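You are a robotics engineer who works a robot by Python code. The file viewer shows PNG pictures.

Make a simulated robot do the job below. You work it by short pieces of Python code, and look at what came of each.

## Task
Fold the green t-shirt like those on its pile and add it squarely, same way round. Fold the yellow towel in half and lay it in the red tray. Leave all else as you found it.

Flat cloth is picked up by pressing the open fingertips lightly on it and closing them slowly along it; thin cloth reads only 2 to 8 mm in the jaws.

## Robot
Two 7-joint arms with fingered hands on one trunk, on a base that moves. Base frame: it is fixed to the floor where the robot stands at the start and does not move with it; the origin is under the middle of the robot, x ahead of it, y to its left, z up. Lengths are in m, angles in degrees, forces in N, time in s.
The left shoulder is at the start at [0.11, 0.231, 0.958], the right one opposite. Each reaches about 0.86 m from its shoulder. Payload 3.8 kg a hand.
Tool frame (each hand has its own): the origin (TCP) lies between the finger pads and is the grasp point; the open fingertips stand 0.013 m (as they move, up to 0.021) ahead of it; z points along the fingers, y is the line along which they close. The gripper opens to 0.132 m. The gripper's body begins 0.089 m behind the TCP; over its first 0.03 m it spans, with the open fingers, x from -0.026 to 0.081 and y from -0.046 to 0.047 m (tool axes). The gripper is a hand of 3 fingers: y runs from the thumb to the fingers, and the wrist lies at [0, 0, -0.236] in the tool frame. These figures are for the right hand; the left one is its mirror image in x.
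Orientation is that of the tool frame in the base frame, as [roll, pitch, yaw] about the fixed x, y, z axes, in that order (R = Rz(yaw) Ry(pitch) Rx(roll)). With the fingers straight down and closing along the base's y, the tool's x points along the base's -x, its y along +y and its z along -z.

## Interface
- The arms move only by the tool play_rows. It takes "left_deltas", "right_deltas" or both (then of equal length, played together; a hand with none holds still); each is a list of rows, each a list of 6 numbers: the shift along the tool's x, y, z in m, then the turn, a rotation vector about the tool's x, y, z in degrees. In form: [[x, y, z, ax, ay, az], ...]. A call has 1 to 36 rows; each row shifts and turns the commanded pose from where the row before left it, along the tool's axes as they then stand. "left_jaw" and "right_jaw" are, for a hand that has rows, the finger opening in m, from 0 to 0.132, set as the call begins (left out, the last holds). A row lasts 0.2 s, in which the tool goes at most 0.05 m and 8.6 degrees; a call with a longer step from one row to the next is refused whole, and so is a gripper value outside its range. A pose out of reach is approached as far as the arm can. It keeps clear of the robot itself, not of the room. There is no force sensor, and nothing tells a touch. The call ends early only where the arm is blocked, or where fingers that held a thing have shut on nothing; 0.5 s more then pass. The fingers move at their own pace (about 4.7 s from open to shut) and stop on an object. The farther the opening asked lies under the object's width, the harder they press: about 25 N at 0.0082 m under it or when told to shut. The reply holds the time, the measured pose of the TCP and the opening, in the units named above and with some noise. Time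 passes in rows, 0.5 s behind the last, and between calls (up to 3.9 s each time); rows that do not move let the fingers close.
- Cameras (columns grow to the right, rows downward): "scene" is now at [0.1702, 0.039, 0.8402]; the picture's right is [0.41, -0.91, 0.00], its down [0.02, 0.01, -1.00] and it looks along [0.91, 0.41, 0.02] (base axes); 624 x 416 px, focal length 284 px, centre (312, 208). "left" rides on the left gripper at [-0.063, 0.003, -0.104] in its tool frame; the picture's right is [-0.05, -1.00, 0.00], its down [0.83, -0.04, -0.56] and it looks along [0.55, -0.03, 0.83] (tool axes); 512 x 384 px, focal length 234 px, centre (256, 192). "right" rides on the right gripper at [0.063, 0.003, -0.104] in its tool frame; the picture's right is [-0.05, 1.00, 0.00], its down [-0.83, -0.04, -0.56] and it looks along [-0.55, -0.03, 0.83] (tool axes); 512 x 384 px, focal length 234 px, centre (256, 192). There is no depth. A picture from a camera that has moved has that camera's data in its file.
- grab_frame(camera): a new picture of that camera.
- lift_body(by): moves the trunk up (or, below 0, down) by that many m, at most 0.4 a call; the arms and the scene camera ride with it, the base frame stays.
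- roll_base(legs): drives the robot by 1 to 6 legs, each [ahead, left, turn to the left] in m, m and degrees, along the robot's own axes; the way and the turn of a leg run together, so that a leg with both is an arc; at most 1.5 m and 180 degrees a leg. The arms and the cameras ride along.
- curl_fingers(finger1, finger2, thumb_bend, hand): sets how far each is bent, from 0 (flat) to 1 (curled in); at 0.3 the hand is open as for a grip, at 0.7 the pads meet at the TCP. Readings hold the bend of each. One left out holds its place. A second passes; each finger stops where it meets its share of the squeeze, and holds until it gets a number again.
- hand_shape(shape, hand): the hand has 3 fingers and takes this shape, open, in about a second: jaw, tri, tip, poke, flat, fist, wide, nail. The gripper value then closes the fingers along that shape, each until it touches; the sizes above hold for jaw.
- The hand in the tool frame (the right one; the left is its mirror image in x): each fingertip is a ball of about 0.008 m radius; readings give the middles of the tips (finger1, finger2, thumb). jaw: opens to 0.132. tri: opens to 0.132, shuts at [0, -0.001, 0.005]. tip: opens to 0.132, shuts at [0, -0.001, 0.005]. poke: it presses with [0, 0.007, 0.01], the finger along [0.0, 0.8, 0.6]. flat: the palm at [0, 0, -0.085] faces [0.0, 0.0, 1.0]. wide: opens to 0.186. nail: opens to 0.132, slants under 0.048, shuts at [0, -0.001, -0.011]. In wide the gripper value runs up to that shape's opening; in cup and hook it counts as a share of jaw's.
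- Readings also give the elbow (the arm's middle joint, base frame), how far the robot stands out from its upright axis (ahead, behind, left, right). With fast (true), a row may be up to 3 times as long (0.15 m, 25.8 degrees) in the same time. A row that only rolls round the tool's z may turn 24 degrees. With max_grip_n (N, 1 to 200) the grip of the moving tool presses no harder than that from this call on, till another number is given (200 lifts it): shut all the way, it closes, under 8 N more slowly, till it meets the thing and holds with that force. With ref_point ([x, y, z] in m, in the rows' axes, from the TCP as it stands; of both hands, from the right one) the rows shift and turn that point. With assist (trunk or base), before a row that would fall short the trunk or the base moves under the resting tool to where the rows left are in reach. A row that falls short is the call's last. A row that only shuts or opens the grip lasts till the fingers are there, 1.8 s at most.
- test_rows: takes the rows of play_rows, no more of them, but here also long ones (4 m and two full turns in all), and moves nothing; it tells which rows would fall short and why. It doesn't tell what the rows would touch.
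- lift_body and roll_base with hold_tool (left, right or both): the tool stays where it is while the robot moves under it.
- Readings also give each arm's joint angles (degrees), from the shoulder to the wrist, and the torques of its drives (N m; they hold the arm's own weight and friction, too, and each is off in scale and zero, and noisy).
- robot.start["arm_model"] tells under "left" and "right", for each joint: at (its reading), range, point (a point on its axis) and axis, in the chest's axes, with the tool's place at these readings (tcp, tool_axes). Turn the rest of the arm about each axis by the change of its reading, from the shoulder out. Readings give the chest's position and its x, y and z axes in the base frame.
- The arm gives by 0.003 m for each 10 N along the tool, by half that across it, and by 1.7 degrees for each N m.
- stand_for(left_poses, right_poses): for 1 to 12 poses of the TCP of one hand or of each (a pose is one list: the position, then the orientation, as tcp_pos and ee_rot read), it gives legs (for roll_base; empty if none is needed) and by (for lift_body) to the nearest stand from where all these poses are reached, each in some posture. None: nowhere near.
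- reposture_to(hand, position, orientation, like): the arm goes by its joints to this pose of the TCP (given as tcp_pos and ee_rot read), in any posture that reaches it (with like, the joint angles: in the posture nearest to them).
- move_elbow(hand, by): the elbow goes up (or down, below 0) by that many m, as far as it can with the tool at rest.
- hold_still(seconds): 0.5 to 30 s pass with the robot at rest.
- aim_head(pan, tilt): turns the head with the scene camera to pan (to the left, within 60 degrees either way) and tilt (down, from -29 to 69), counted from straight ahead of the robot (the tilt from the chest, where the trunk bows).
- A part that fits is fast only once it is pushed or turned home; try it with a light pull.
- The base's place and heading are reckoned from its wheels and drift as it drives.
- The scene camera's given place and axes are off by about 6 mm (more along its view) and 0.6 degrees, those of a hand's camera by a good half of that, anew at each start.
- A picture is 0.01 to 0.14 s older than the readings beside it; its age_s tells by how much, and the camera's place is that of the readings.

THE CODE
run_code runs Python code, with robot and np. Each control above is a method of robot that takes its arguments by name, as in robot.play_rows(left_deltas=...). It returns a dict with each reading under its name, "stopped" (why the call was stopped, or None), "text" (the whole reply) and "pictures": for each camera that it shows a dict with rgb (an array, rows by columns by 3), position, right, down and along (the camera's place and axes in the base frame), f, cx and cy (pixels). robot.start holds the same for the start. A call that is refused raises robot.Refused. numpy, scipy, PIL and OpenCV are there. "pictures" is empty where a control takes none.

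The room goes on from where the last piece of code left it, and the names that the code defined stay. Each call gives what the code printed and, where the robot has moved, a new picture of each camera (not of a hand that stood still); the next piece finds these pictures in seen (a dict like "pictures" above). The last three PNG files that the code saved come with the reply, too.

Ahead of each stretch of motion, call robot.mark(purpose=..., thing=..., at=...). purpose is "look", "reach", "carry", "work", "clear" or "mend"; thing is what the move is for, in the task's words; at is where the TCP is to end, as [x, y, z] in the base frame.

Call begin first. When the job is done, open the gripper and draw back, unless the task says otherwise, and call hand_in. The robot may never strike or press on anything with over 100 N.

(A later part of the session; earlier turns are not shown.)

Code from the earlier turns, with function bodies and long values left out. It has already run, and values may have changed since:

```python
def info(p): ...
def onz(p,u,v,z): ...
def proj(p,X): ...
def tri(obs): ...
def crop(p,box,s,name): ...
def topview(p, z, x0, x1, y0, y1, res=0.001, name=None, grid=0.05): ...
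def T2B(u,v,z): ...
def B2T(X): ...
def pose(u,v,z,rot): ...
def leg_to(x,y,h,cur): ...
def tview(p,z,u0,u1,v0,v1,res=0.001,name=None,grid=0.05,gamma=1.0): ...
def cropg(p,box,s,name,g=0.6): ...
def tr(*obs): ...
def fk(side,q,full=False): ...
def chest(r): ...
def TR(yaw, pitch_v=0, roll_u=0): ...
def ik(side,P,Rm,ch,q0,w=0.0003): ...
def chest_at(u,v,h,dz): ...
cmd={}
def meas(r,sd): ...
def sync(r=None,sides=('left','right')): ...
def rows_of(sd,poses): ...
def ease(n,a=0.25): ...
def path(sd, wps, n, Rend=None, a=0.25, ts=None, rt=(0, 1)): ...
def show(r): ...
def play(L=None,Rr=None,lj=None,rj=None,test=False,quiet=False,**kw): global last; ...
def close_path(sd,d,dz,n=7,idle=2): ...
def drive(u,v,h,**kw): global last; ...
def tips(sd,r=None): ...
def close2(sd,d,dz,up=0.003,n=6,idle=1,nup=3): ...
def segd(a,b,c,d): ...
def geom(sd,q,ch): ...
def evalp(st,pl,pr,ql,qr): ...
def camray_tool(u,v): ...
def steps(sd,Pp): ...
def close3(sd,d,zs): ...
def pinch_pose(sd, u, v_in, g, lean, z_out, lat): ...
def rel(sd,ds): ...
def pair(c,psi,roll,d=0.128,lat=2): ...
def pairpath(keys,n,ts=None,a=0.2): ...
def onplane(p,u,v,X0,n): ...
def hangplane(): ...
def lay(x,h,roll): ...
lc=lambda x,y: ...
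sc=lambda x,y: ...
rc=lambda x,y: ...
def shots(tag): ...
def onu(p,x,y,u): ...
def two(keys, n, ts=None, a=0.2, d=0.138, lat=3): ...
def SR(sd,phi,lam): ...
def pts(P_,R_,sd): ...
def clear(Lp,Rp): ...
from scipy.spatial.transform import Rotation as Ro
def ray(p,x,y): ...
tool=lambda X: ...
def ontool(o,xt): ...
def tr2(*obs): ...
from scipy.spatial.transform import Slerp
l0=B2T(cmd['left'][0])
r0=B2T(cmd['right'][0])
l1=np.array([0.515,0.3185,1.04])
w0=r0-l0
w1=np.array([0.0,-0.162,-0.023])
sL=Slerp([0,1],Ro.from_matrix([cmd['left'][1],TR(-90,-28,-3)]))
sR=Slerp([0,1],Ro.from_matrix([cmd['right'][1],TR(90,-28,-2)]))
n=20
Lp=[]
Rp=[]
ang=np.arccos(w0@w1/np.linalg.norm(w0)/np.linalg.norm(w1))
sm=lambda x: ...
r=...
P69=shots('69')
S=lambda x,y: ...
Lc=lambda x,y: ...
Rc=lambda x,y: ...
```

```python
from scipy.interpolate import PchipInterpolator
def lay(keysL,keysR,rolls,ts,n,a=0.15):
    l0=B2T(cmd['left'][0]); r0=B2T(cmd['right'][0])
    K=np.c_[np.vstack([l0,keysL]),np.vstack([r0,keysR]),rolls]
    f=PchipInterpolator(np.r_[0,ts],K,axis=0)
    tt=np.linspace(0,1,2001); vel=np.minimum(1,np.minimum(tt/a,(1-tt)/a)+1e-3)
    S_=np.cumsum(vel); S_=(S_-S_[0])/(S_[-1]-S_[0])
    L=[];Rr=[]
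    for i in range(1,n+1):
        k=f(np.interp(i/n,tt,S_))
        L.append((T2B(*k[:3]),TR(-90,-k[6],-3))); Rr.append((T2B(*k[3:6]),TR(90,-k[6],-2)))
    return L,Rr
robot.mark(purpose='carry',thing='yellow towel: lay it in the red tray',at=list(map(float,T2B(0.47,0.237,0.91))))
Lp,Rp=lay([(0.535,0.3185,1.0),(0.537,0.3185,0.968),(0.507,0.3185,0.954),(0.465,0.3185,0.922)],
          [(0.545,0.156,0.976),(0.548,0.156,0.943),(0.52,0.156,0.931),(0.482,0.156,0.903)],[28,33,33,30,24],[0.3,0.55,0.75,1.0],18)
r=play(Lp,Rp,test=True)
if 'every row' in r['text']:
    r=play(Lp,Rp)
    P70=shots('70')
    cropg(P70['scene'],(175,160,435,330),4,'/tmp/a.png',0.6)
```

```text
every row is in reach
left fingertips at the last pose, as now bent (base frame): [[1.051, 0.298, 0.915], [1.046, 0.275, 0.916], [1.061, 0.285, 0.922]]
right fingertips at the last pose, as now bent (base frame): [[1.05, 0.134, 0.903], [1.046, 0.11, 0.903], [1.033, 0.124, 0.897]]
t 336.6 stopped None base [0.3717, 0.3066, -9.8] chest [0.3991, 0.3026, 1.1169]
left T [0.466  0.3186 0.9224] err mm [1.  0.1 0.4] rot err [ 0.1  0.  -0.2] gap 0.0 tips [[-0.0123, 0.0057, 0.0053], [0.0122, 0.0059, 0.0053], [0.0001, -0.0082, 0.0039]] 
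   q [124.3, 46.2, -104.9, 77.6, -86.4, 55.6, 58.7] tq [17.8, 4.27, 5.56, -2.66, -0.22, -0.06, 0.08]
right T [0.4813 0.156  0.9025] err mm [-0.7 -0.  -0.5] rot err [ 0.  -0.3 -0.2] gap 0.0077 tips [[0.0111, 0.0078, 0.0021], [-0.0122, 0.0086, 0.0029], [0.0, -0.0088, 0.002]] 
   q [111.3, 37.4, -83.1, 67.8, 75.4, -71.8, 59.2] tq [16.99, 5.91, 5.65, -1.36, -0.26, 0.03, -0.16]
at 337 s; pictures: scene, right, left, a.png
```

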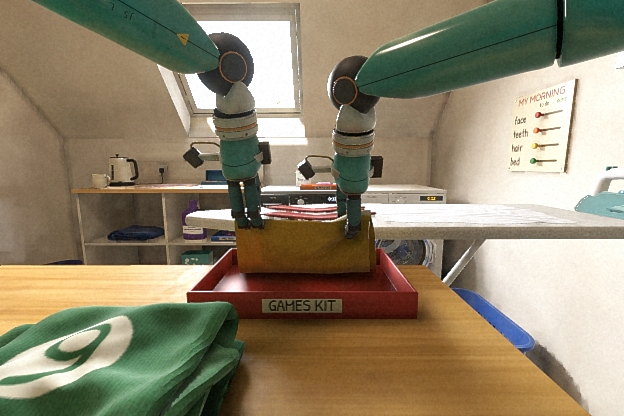

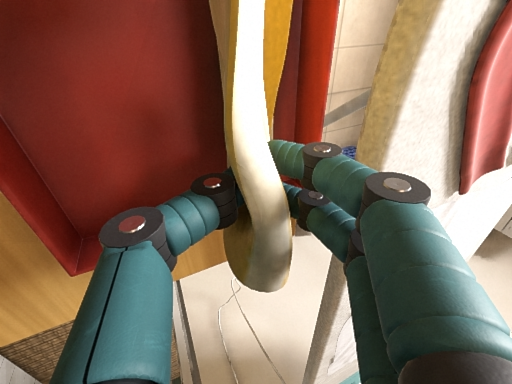

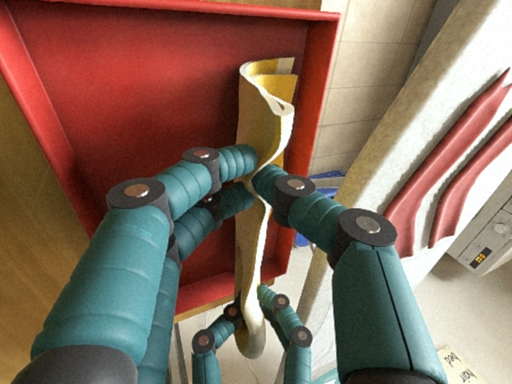

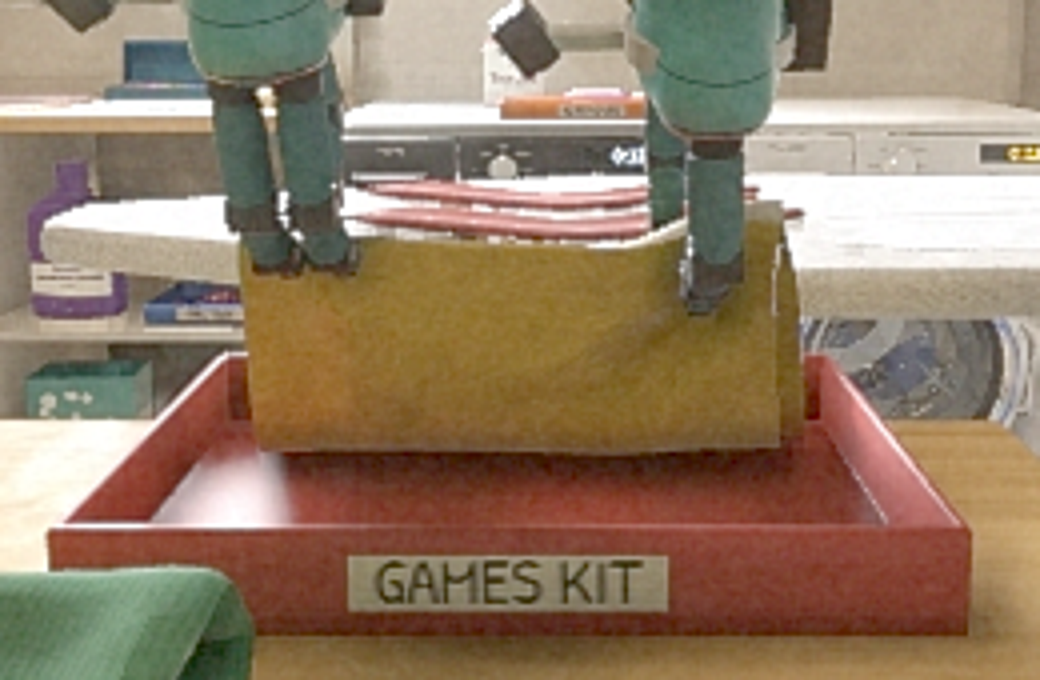

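```python
tview(P70['left'],0.81,0.33,0.60,0.18,0.42,res=0.0004,name='/tmp/c.png',gamma=0.7,grid=0.02)
tview(P70['right'],0.81,0.33,0.60,0.04,0.28,res=0.0004,name='/tmp/b.png',gamma=0.7,grid=0.02)
```

```text
at 337 s; pictures: c.png, b.png
```

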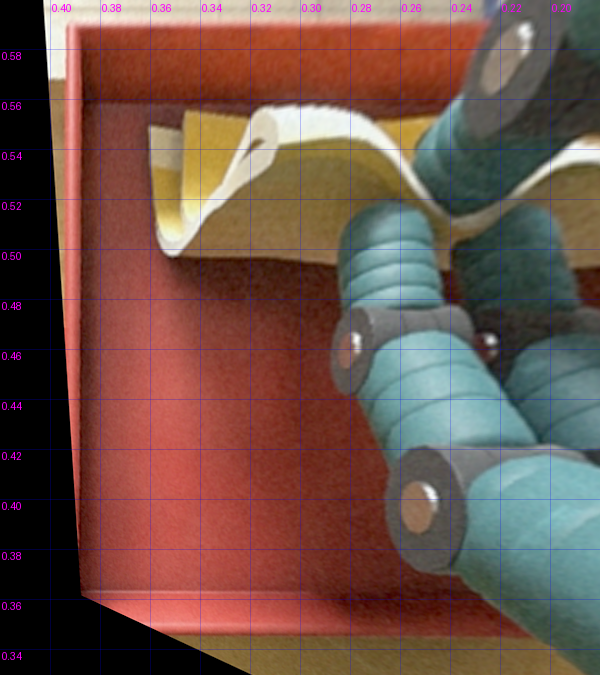

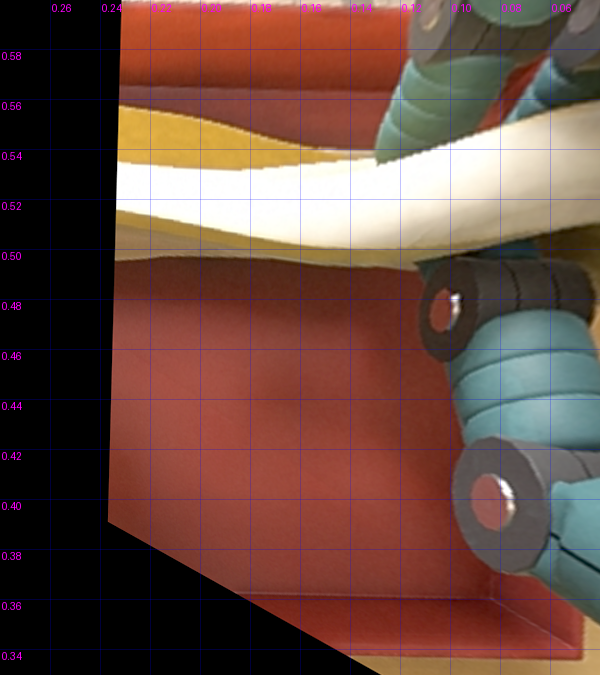

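```python
robot.mark(purpose='carry',thing='yellow towel: lay it in the red tray',at=list(map(float,T2B(0.42,0.237,0.858))))
Lp,Rp=lay([(0.433,0.3185,0.889),(0.411,0.3185,0.859)],[(0.452,0.156,0.877),(0.432,0.156,0.855)],[24,18,12],[0.55,1.0],9,a=0.25)
r=play(Lp,Rp)
robot.mark(purpose='clear',thing='yellow towel: let go in the red tray',at=list(map(float,T2B(0.40,0.237,0.90))))
r=play(rel('left',[(0,0,0)]*9),rel('right',[(0,0,0)]*9),lj=0.04,rj=0.04)
print(tips('left'),tips('right'))
P71=shots('71')
cropg(P71['scene'],(175,160,435,330),4,'/tmp/a.png',0.6)
```

```text
t 339.1 stopped None base [0.3716, 0.3066, -9.8] chest [0.3986, 0.3025, 1.118]
left T [0.4115 0.3178 0.859 ] err mm [ 0.5 -0.7  0. ] rot err [ 0.   0.1 -0.1] gap 0.0 tips [[-0.0123, 0.0057, 0.0053], [0.0122, 0.0059, 0.0053], [0.0001, -0.0082, 0.0039]] 
   q [119.5, 45.2, -105.2, 79.2, -79.4, 58.4, 56.7] tq [17.46, 4.15, 5.47, -2.05, -0.26, -0.08, 0.14]
right T [0.4316 0.1553 0.8541] err mm [-0.4 -0.7 -0.9] rot err [ 0.3  0.1 -0.2] gap 0.0076 tips [[0.0111, 0.0078, 0.0021], [-0.0125, 0.0072, 0.0036], [0.0, -0.0088, 0.002]] 
   q [107.0, 36.5, -81.7, 67.8, 82.6, -76.8, 56.4] tq [16.82, 5.48, 5.9, -0.67, -0.06, -0.11, -0.15]
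t 341.7 stopped None base [0.3717, 0.3066, -9.8] chest [0.3986, 0.3026, 1.118]
left T [0.4115 0.318  0.8588] err mm [ 0.5 -0.5 -0.2] rot err [0.  0.1 0. ] gap 0.0406 tips [[-0.012, 0.0288, 0.0051], [0.0121, 0.028, 0.0052], [0.0007, -0.0293, 0.0037]] 
   q [119.5, 45.2, -105.3, 79.2, -79.4, 58.4, 56.7] tq [18.04, 4.33, 5.64, -1.58, -0.12, -0.09, 0.09]
right T [0.4316 0.1555 0.8544] err mm [-0.4 -0.5 -0.6] rot err [ 0.3  0.2 -0.1] gap 0.0419 tips [[0.0117, 0.0283, 0.0042], [-0.0121, 0.0273, 0.0049], [0.0004, -0.0292, 0.0039]] 
   q [107.0, 36.4, -81.7, 67.7, 82.7, -76.9, 56.3] tq [17.13, 5.97, 5.81, -0.64, -0.11, 0.08, -0.09]
[[0.3845 0.3297 0.8473]
 [0.3851 0.3057 0.8486]
 [0.441  0.3172 0.8613]] [[0.4603 0.167  0.8557]
 [0.4592 0.1432 0.8555]
 [0.4038 0.1558 0.8446]]
at 342 s; pictures: scene, right, left, a.png
```

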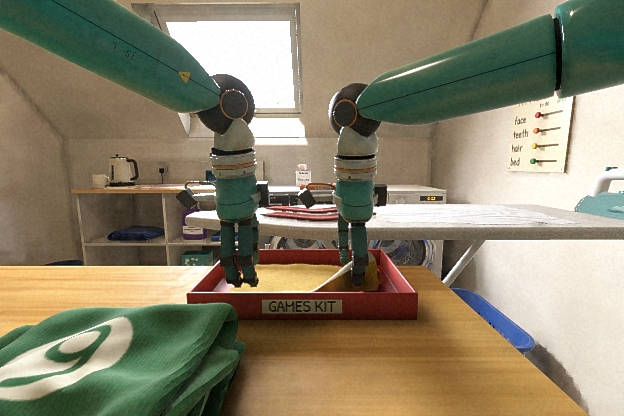

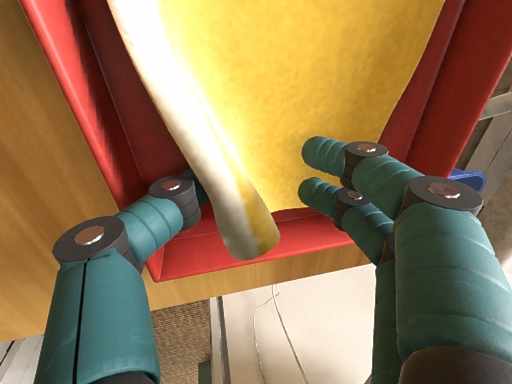

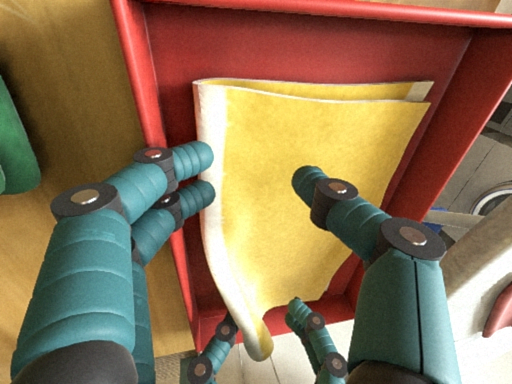

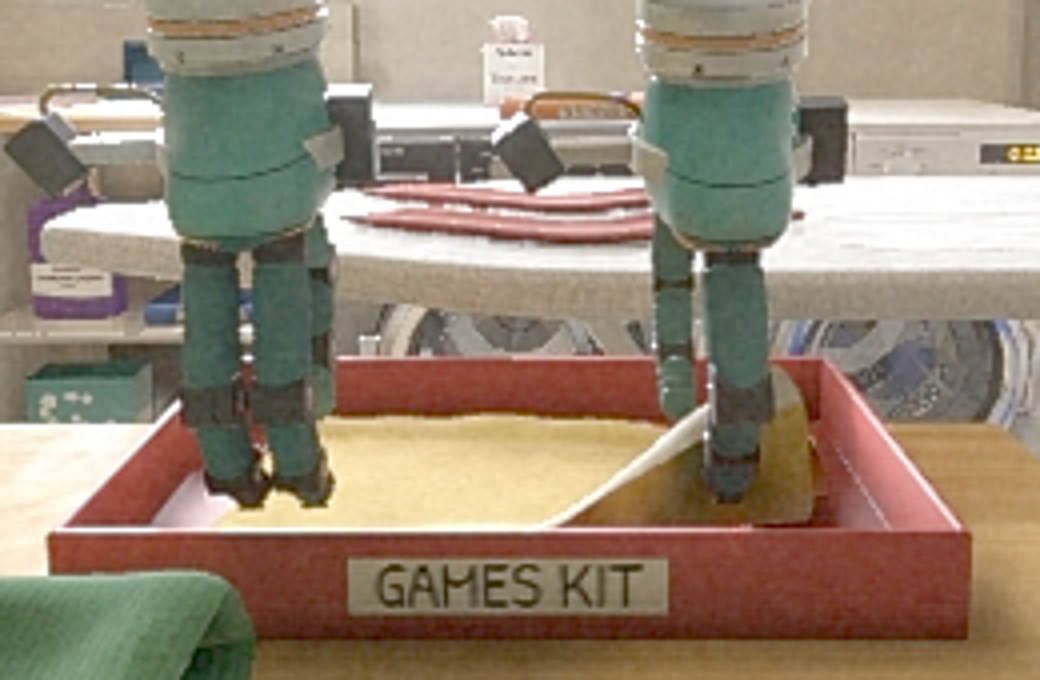

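```python
robot.mark(purpose='clear',thing='yellow towel: draw back from the red tray',at=list(map(float,T2B(0.40,0.237,0.99))))
Lp,Rp=lay([(0.411,0.3185,0.872),(0.408,0.3185,0.90),(0.405,0.3185,0.93),(0.405,0.325,0.995)],
          [(0.408,0.156,0.860),(0.382,0.156,0.869),(0.374,0.156,0.895),(0.40,0.152,0.995)],[12,8,3,2,2],[0.25,0.5,0.68,1.0],14,a=0.15)
for P_,R_ in Rp: print(B2T(P_+R_@np.array([0,-0.029,0.004])).round(3),B2T(P_+R_@np.array([0,-0.046,-0.008])).round(3),B2T(P_+R_@np.array([0,-0.067,-0.022])).round(3))
r=play(Lp,Rp,test=True)
if 'every row' in r['text']:
    r=play(Lp,Rp)
```

```text
[0.403 0.156 0.845] [0.383 0.156 0.854] [0.36  0.157 0.863]
[0.397 0.156 0.847] [0.378 0.156 0.855] [0.355 0.157 0.865]
[0.389 0.156 0.849] [0.37  0.156 0.858] [0.347 0.157 0.869]
[0.38  0.156 0.852] [0.362 0.156 0.861] [0.339 0.157 0.872]
[0.37  0.156 0.855] [0.352 0.156 0.865] [0.33  0.157 0.877]
[0.361 0.156 0.859] [0.343 0.156 0.869] [0.321 0.157 0.882]
[0.353 0.156 0.864] [0.336 0.156 0.875] [0.314 0.157 0.887]
[0.348 0.156 0.873] [0.331 0.156 0.884] [0.309 0.157 0.897]
[0.345 0.156 0.888] [0.328 0.156 0.899] [0.306 0.157 0.912]
[0.346 0.156 0.906] [0.329 0.156 0.917] [0.308 0.157 0.931]
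[0.351 0.155 0.93 ] [0.334 0.155 0.941] [0.313 0.156 0.954]
[0.36  0.153 0.958] [0.342 0.154 0.97 ] [0.321 0.154 0.983]
[0.368 0.152 0.982] [0.351 0.153 0.993] [0.329 0.153 1.006]
[0.371 0.152 0.99 ] [0.354 0.152 1.001] [0.332 0.153 1.015]
every row is in reach
left fingertips at the last pose, as now bent (base frame): [[0.968, 0.319, 0.988], [0.964, 0.295, 0.99], [1.022, 0.298, 0.992]]
right fingertips at the last pose, as now bent (base frame): [[0.988, 0.14, 0.99], [0.984, 0.117, 0.991], [0.93, 0.138, 0.99]]
t 345.0 stopped None base [0.3717, 0.3066, -9.8] chest [0.3988, 0.3026, 1.1175]
left T [0.4059 0.3244 0.9946] err mm [ 0.9 -0.6 -0.4] rot err [-0.2 -0.3 -0.1] gap 0.0406 tips [[-0.012, 0.0288, 0.0051], [0.0121, 0.028, 0.0052], [0.0007, -0.0293, 0.0037]] 
   q [127.6, 45.3, -97.2, 65.4, -64.4, 82.0, 43.4] tq [18.73, 4.07, 5.3, -1.74, -0.02, -0.07, 0.09]
right T [0.3998 0.1518 0.9946] err mm [-0.2 -0.2 -0.4] rot err [0.2 0.  0.2] gap 0.0419 tips [[0.0117, 0.0283, 0.0042], [-0.0121, 0.0273, 0.0049], [0.0004, -0.0292, 0.0039]] 
   q [119.1, 38.3, -76.8, 62.1, 97.4, -95.9, 49.9] tq [17.16, 6.01, 5.23, -0.68, 0.07, 0.02, -0.07]
at 345 s; pictures: scene, right, left
```

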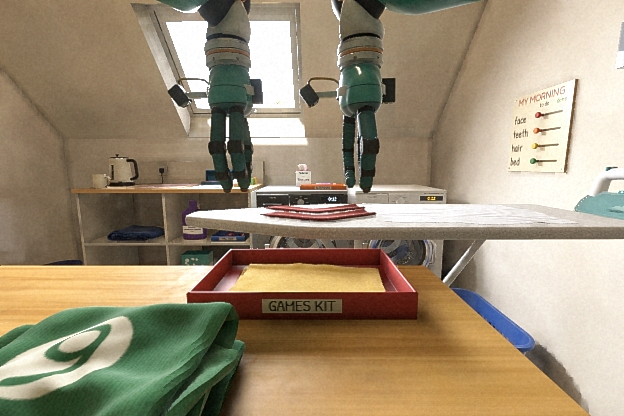

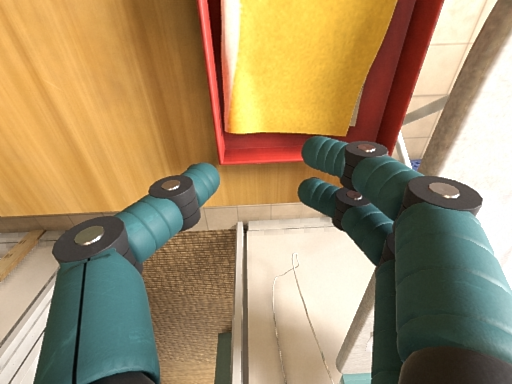

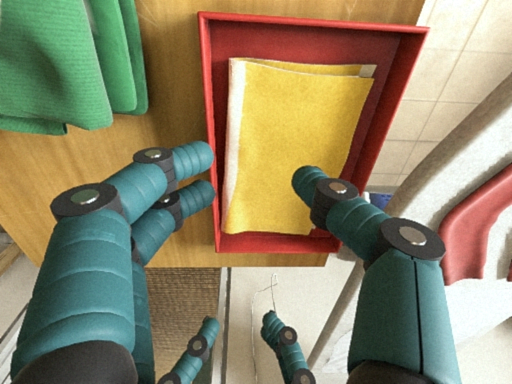

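```python
P72=shots('72')
tview(P72['left'],0.812,0.33,0.60,0.05,0.42,res=0.0004,name='/tmp/c.png',gamma=0.9,grid=0.02)
tview(P72['right'],0.812,0.33,0.60,0.05,0.42,res=0.0004,name='/tmp/b.png',gamma=0.9,grid=0.02)
cropg(P72['scene'],(0,235,440,416),3,'/tmp/a.png',0.6)
```

```text
at 345 s; pictures: c.png, b.png, a.png
```

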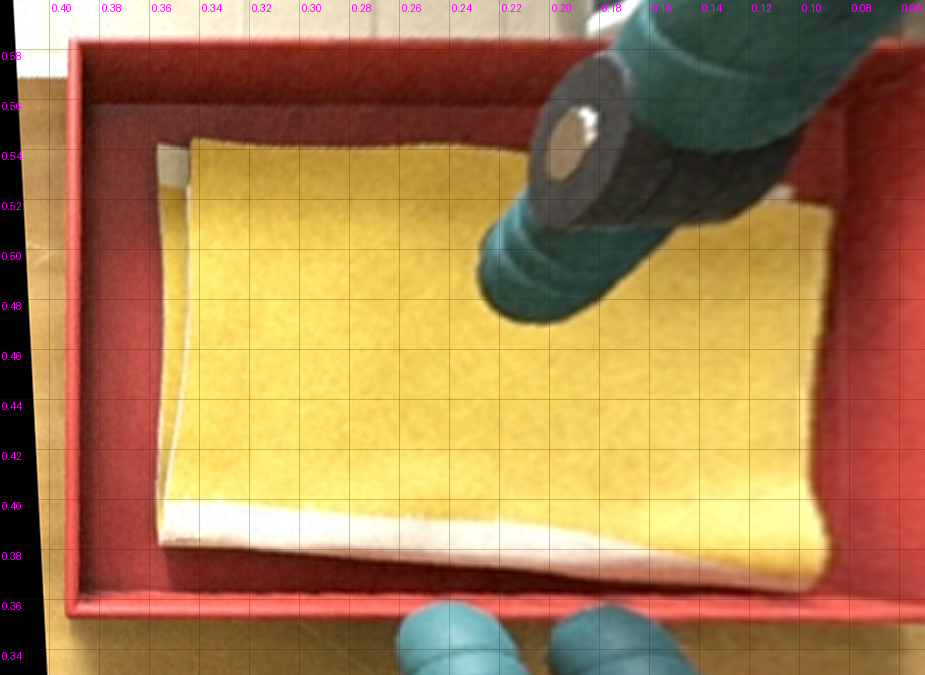

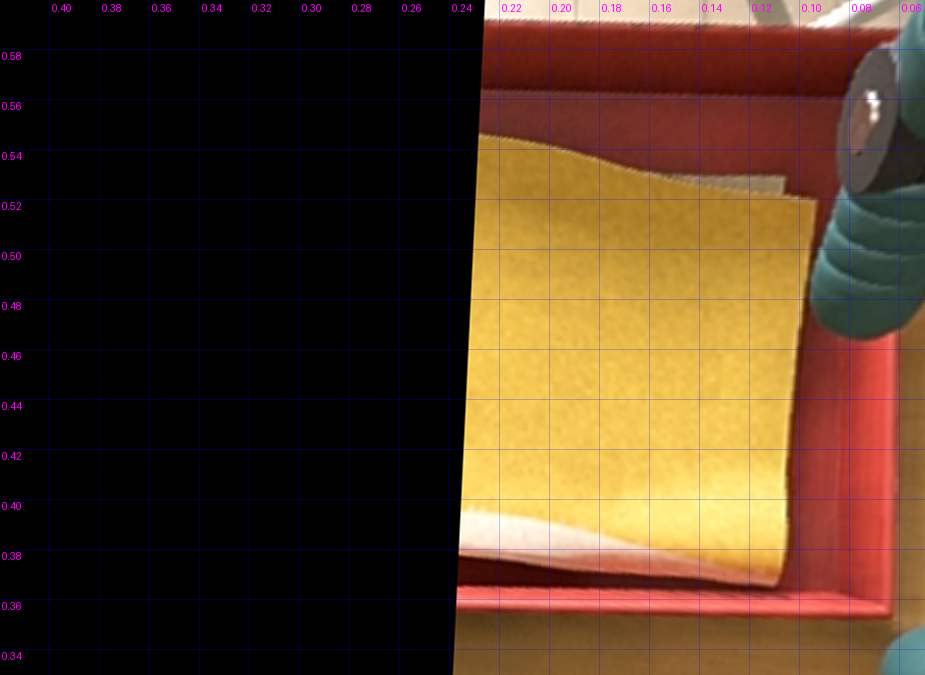

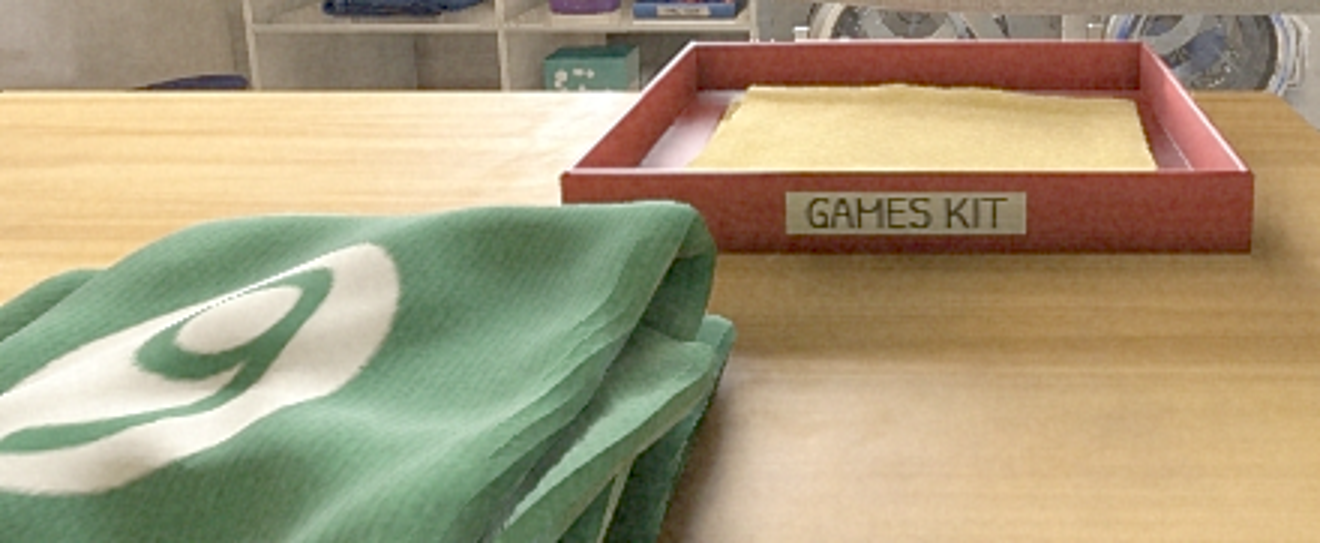

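```python
robot.mark(purpose='clear',thing='green t-shirt and yellow towel: hands clear',at=list(map(float,T2B(0.16,0.22,1.08))))
Lp=path('left',[(0.29,0.35,1.05),(0.16,0.385,1.08)],12,Rend=TR(-90,0,0))
Rp=path('right',[(0.29,0.11,1.05),(0.16,0.06,1.08)],12,Rend=TR(90,0,0))
r=play(Lp,Rp,test=True)
if 'every row' in r['text']:
    r=play(Lp,Rp,lj=0.11,rj=0.11)
    P73=shots('73')
    tview(P73['left'],0.86,-0.02,0.36,0.24,0.57,res=0.0005,name='/tmp/c.png',gamma=0.8)
```

```text
every row is in reach
left fingertips at the last pose, as now bent (base frame): [[0.737, 0.42, 1.075], [0.733, 0.397, 1.075], [0.791, 0.399, 1.076]]
right fingertips at the last pose, as now bent (base frame): [[0.736, 0.091, 1.075], [0.731, 0.068, 1.075], [0.677, 0.089, 1.076]]
t 347.8 stopped None base [0.3716, 0.3066, -9.8] chest [0.3988, 0.3025, 1.1175]
left T [0.16   0.3846 1.0797] err mm [-0.  -0.4 -0.3] rot err [-0.   0.1  0. ] gap 0.1088 tips [[-0.0121, 0.0619, 0.0057], [0.0122, 0.0632, 0.0054], [-0.0005, -0.0642, 0.0034]] 
   q [147.1, 76.7, -94.9, 121.7, -54.7, 87.4, 71.5] tq [10.83, -1.23, 4.94, -3.2, 0.04, 0.11, 0.03]
right T [0.1595 0.0599 1.0798] err mm [-0.5 -0.1 -0.2] rot err [-0.2  0.  -0.2] gap 0.1096 tips [[0.0122, 0.0629, 0.0047], [-0.0121, 0.0627, 0.0044], [0.0003, -0.0648, 0.0039]] 
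   q [122.3, 74.0, -63.3, 121.6, 119.8, -100.8, 80.1] tq [10.01, 2.62, 5.18, -2.48, 0.15, -0.1, -0.07]
at 348 s; pictures: scene, right, left, c.png
```

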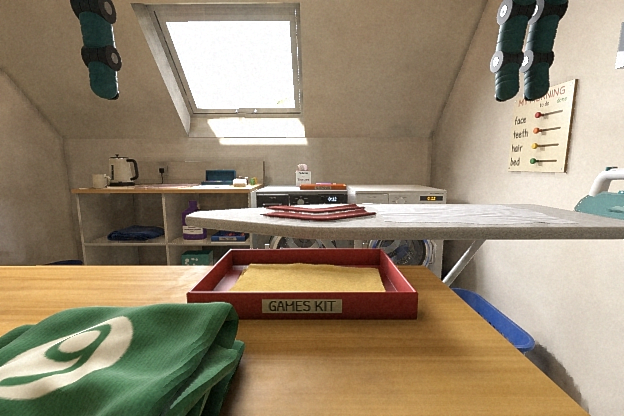

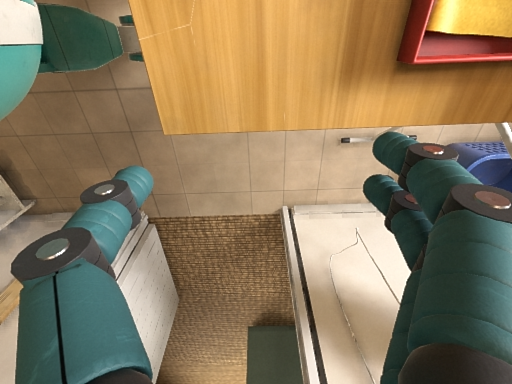

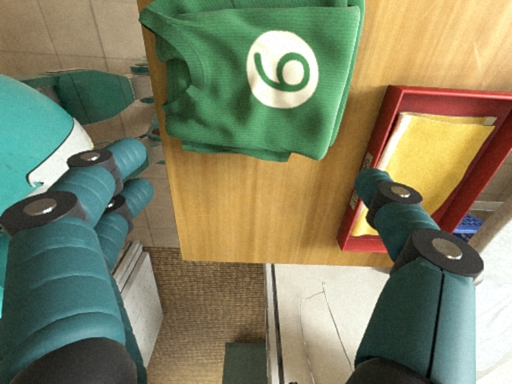

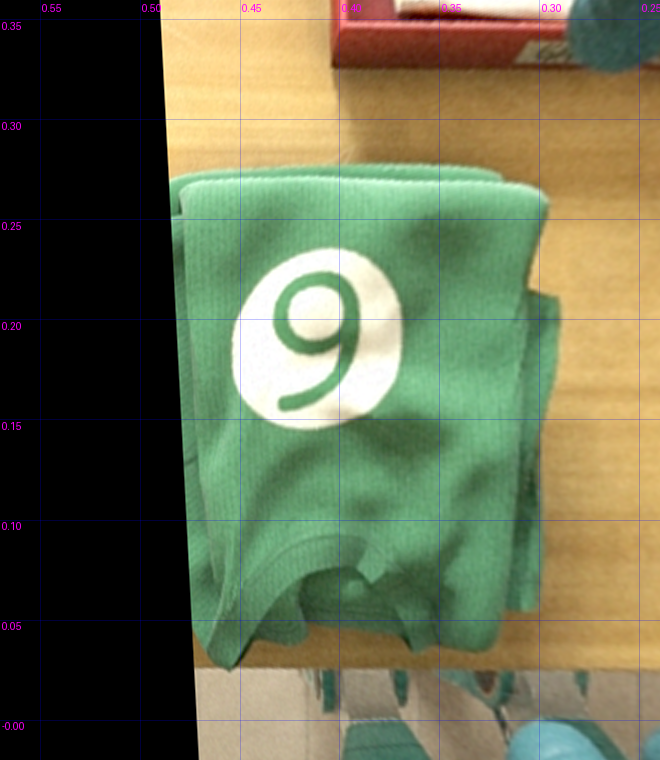

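Request:
hand_in()

```text
Handed in.
```

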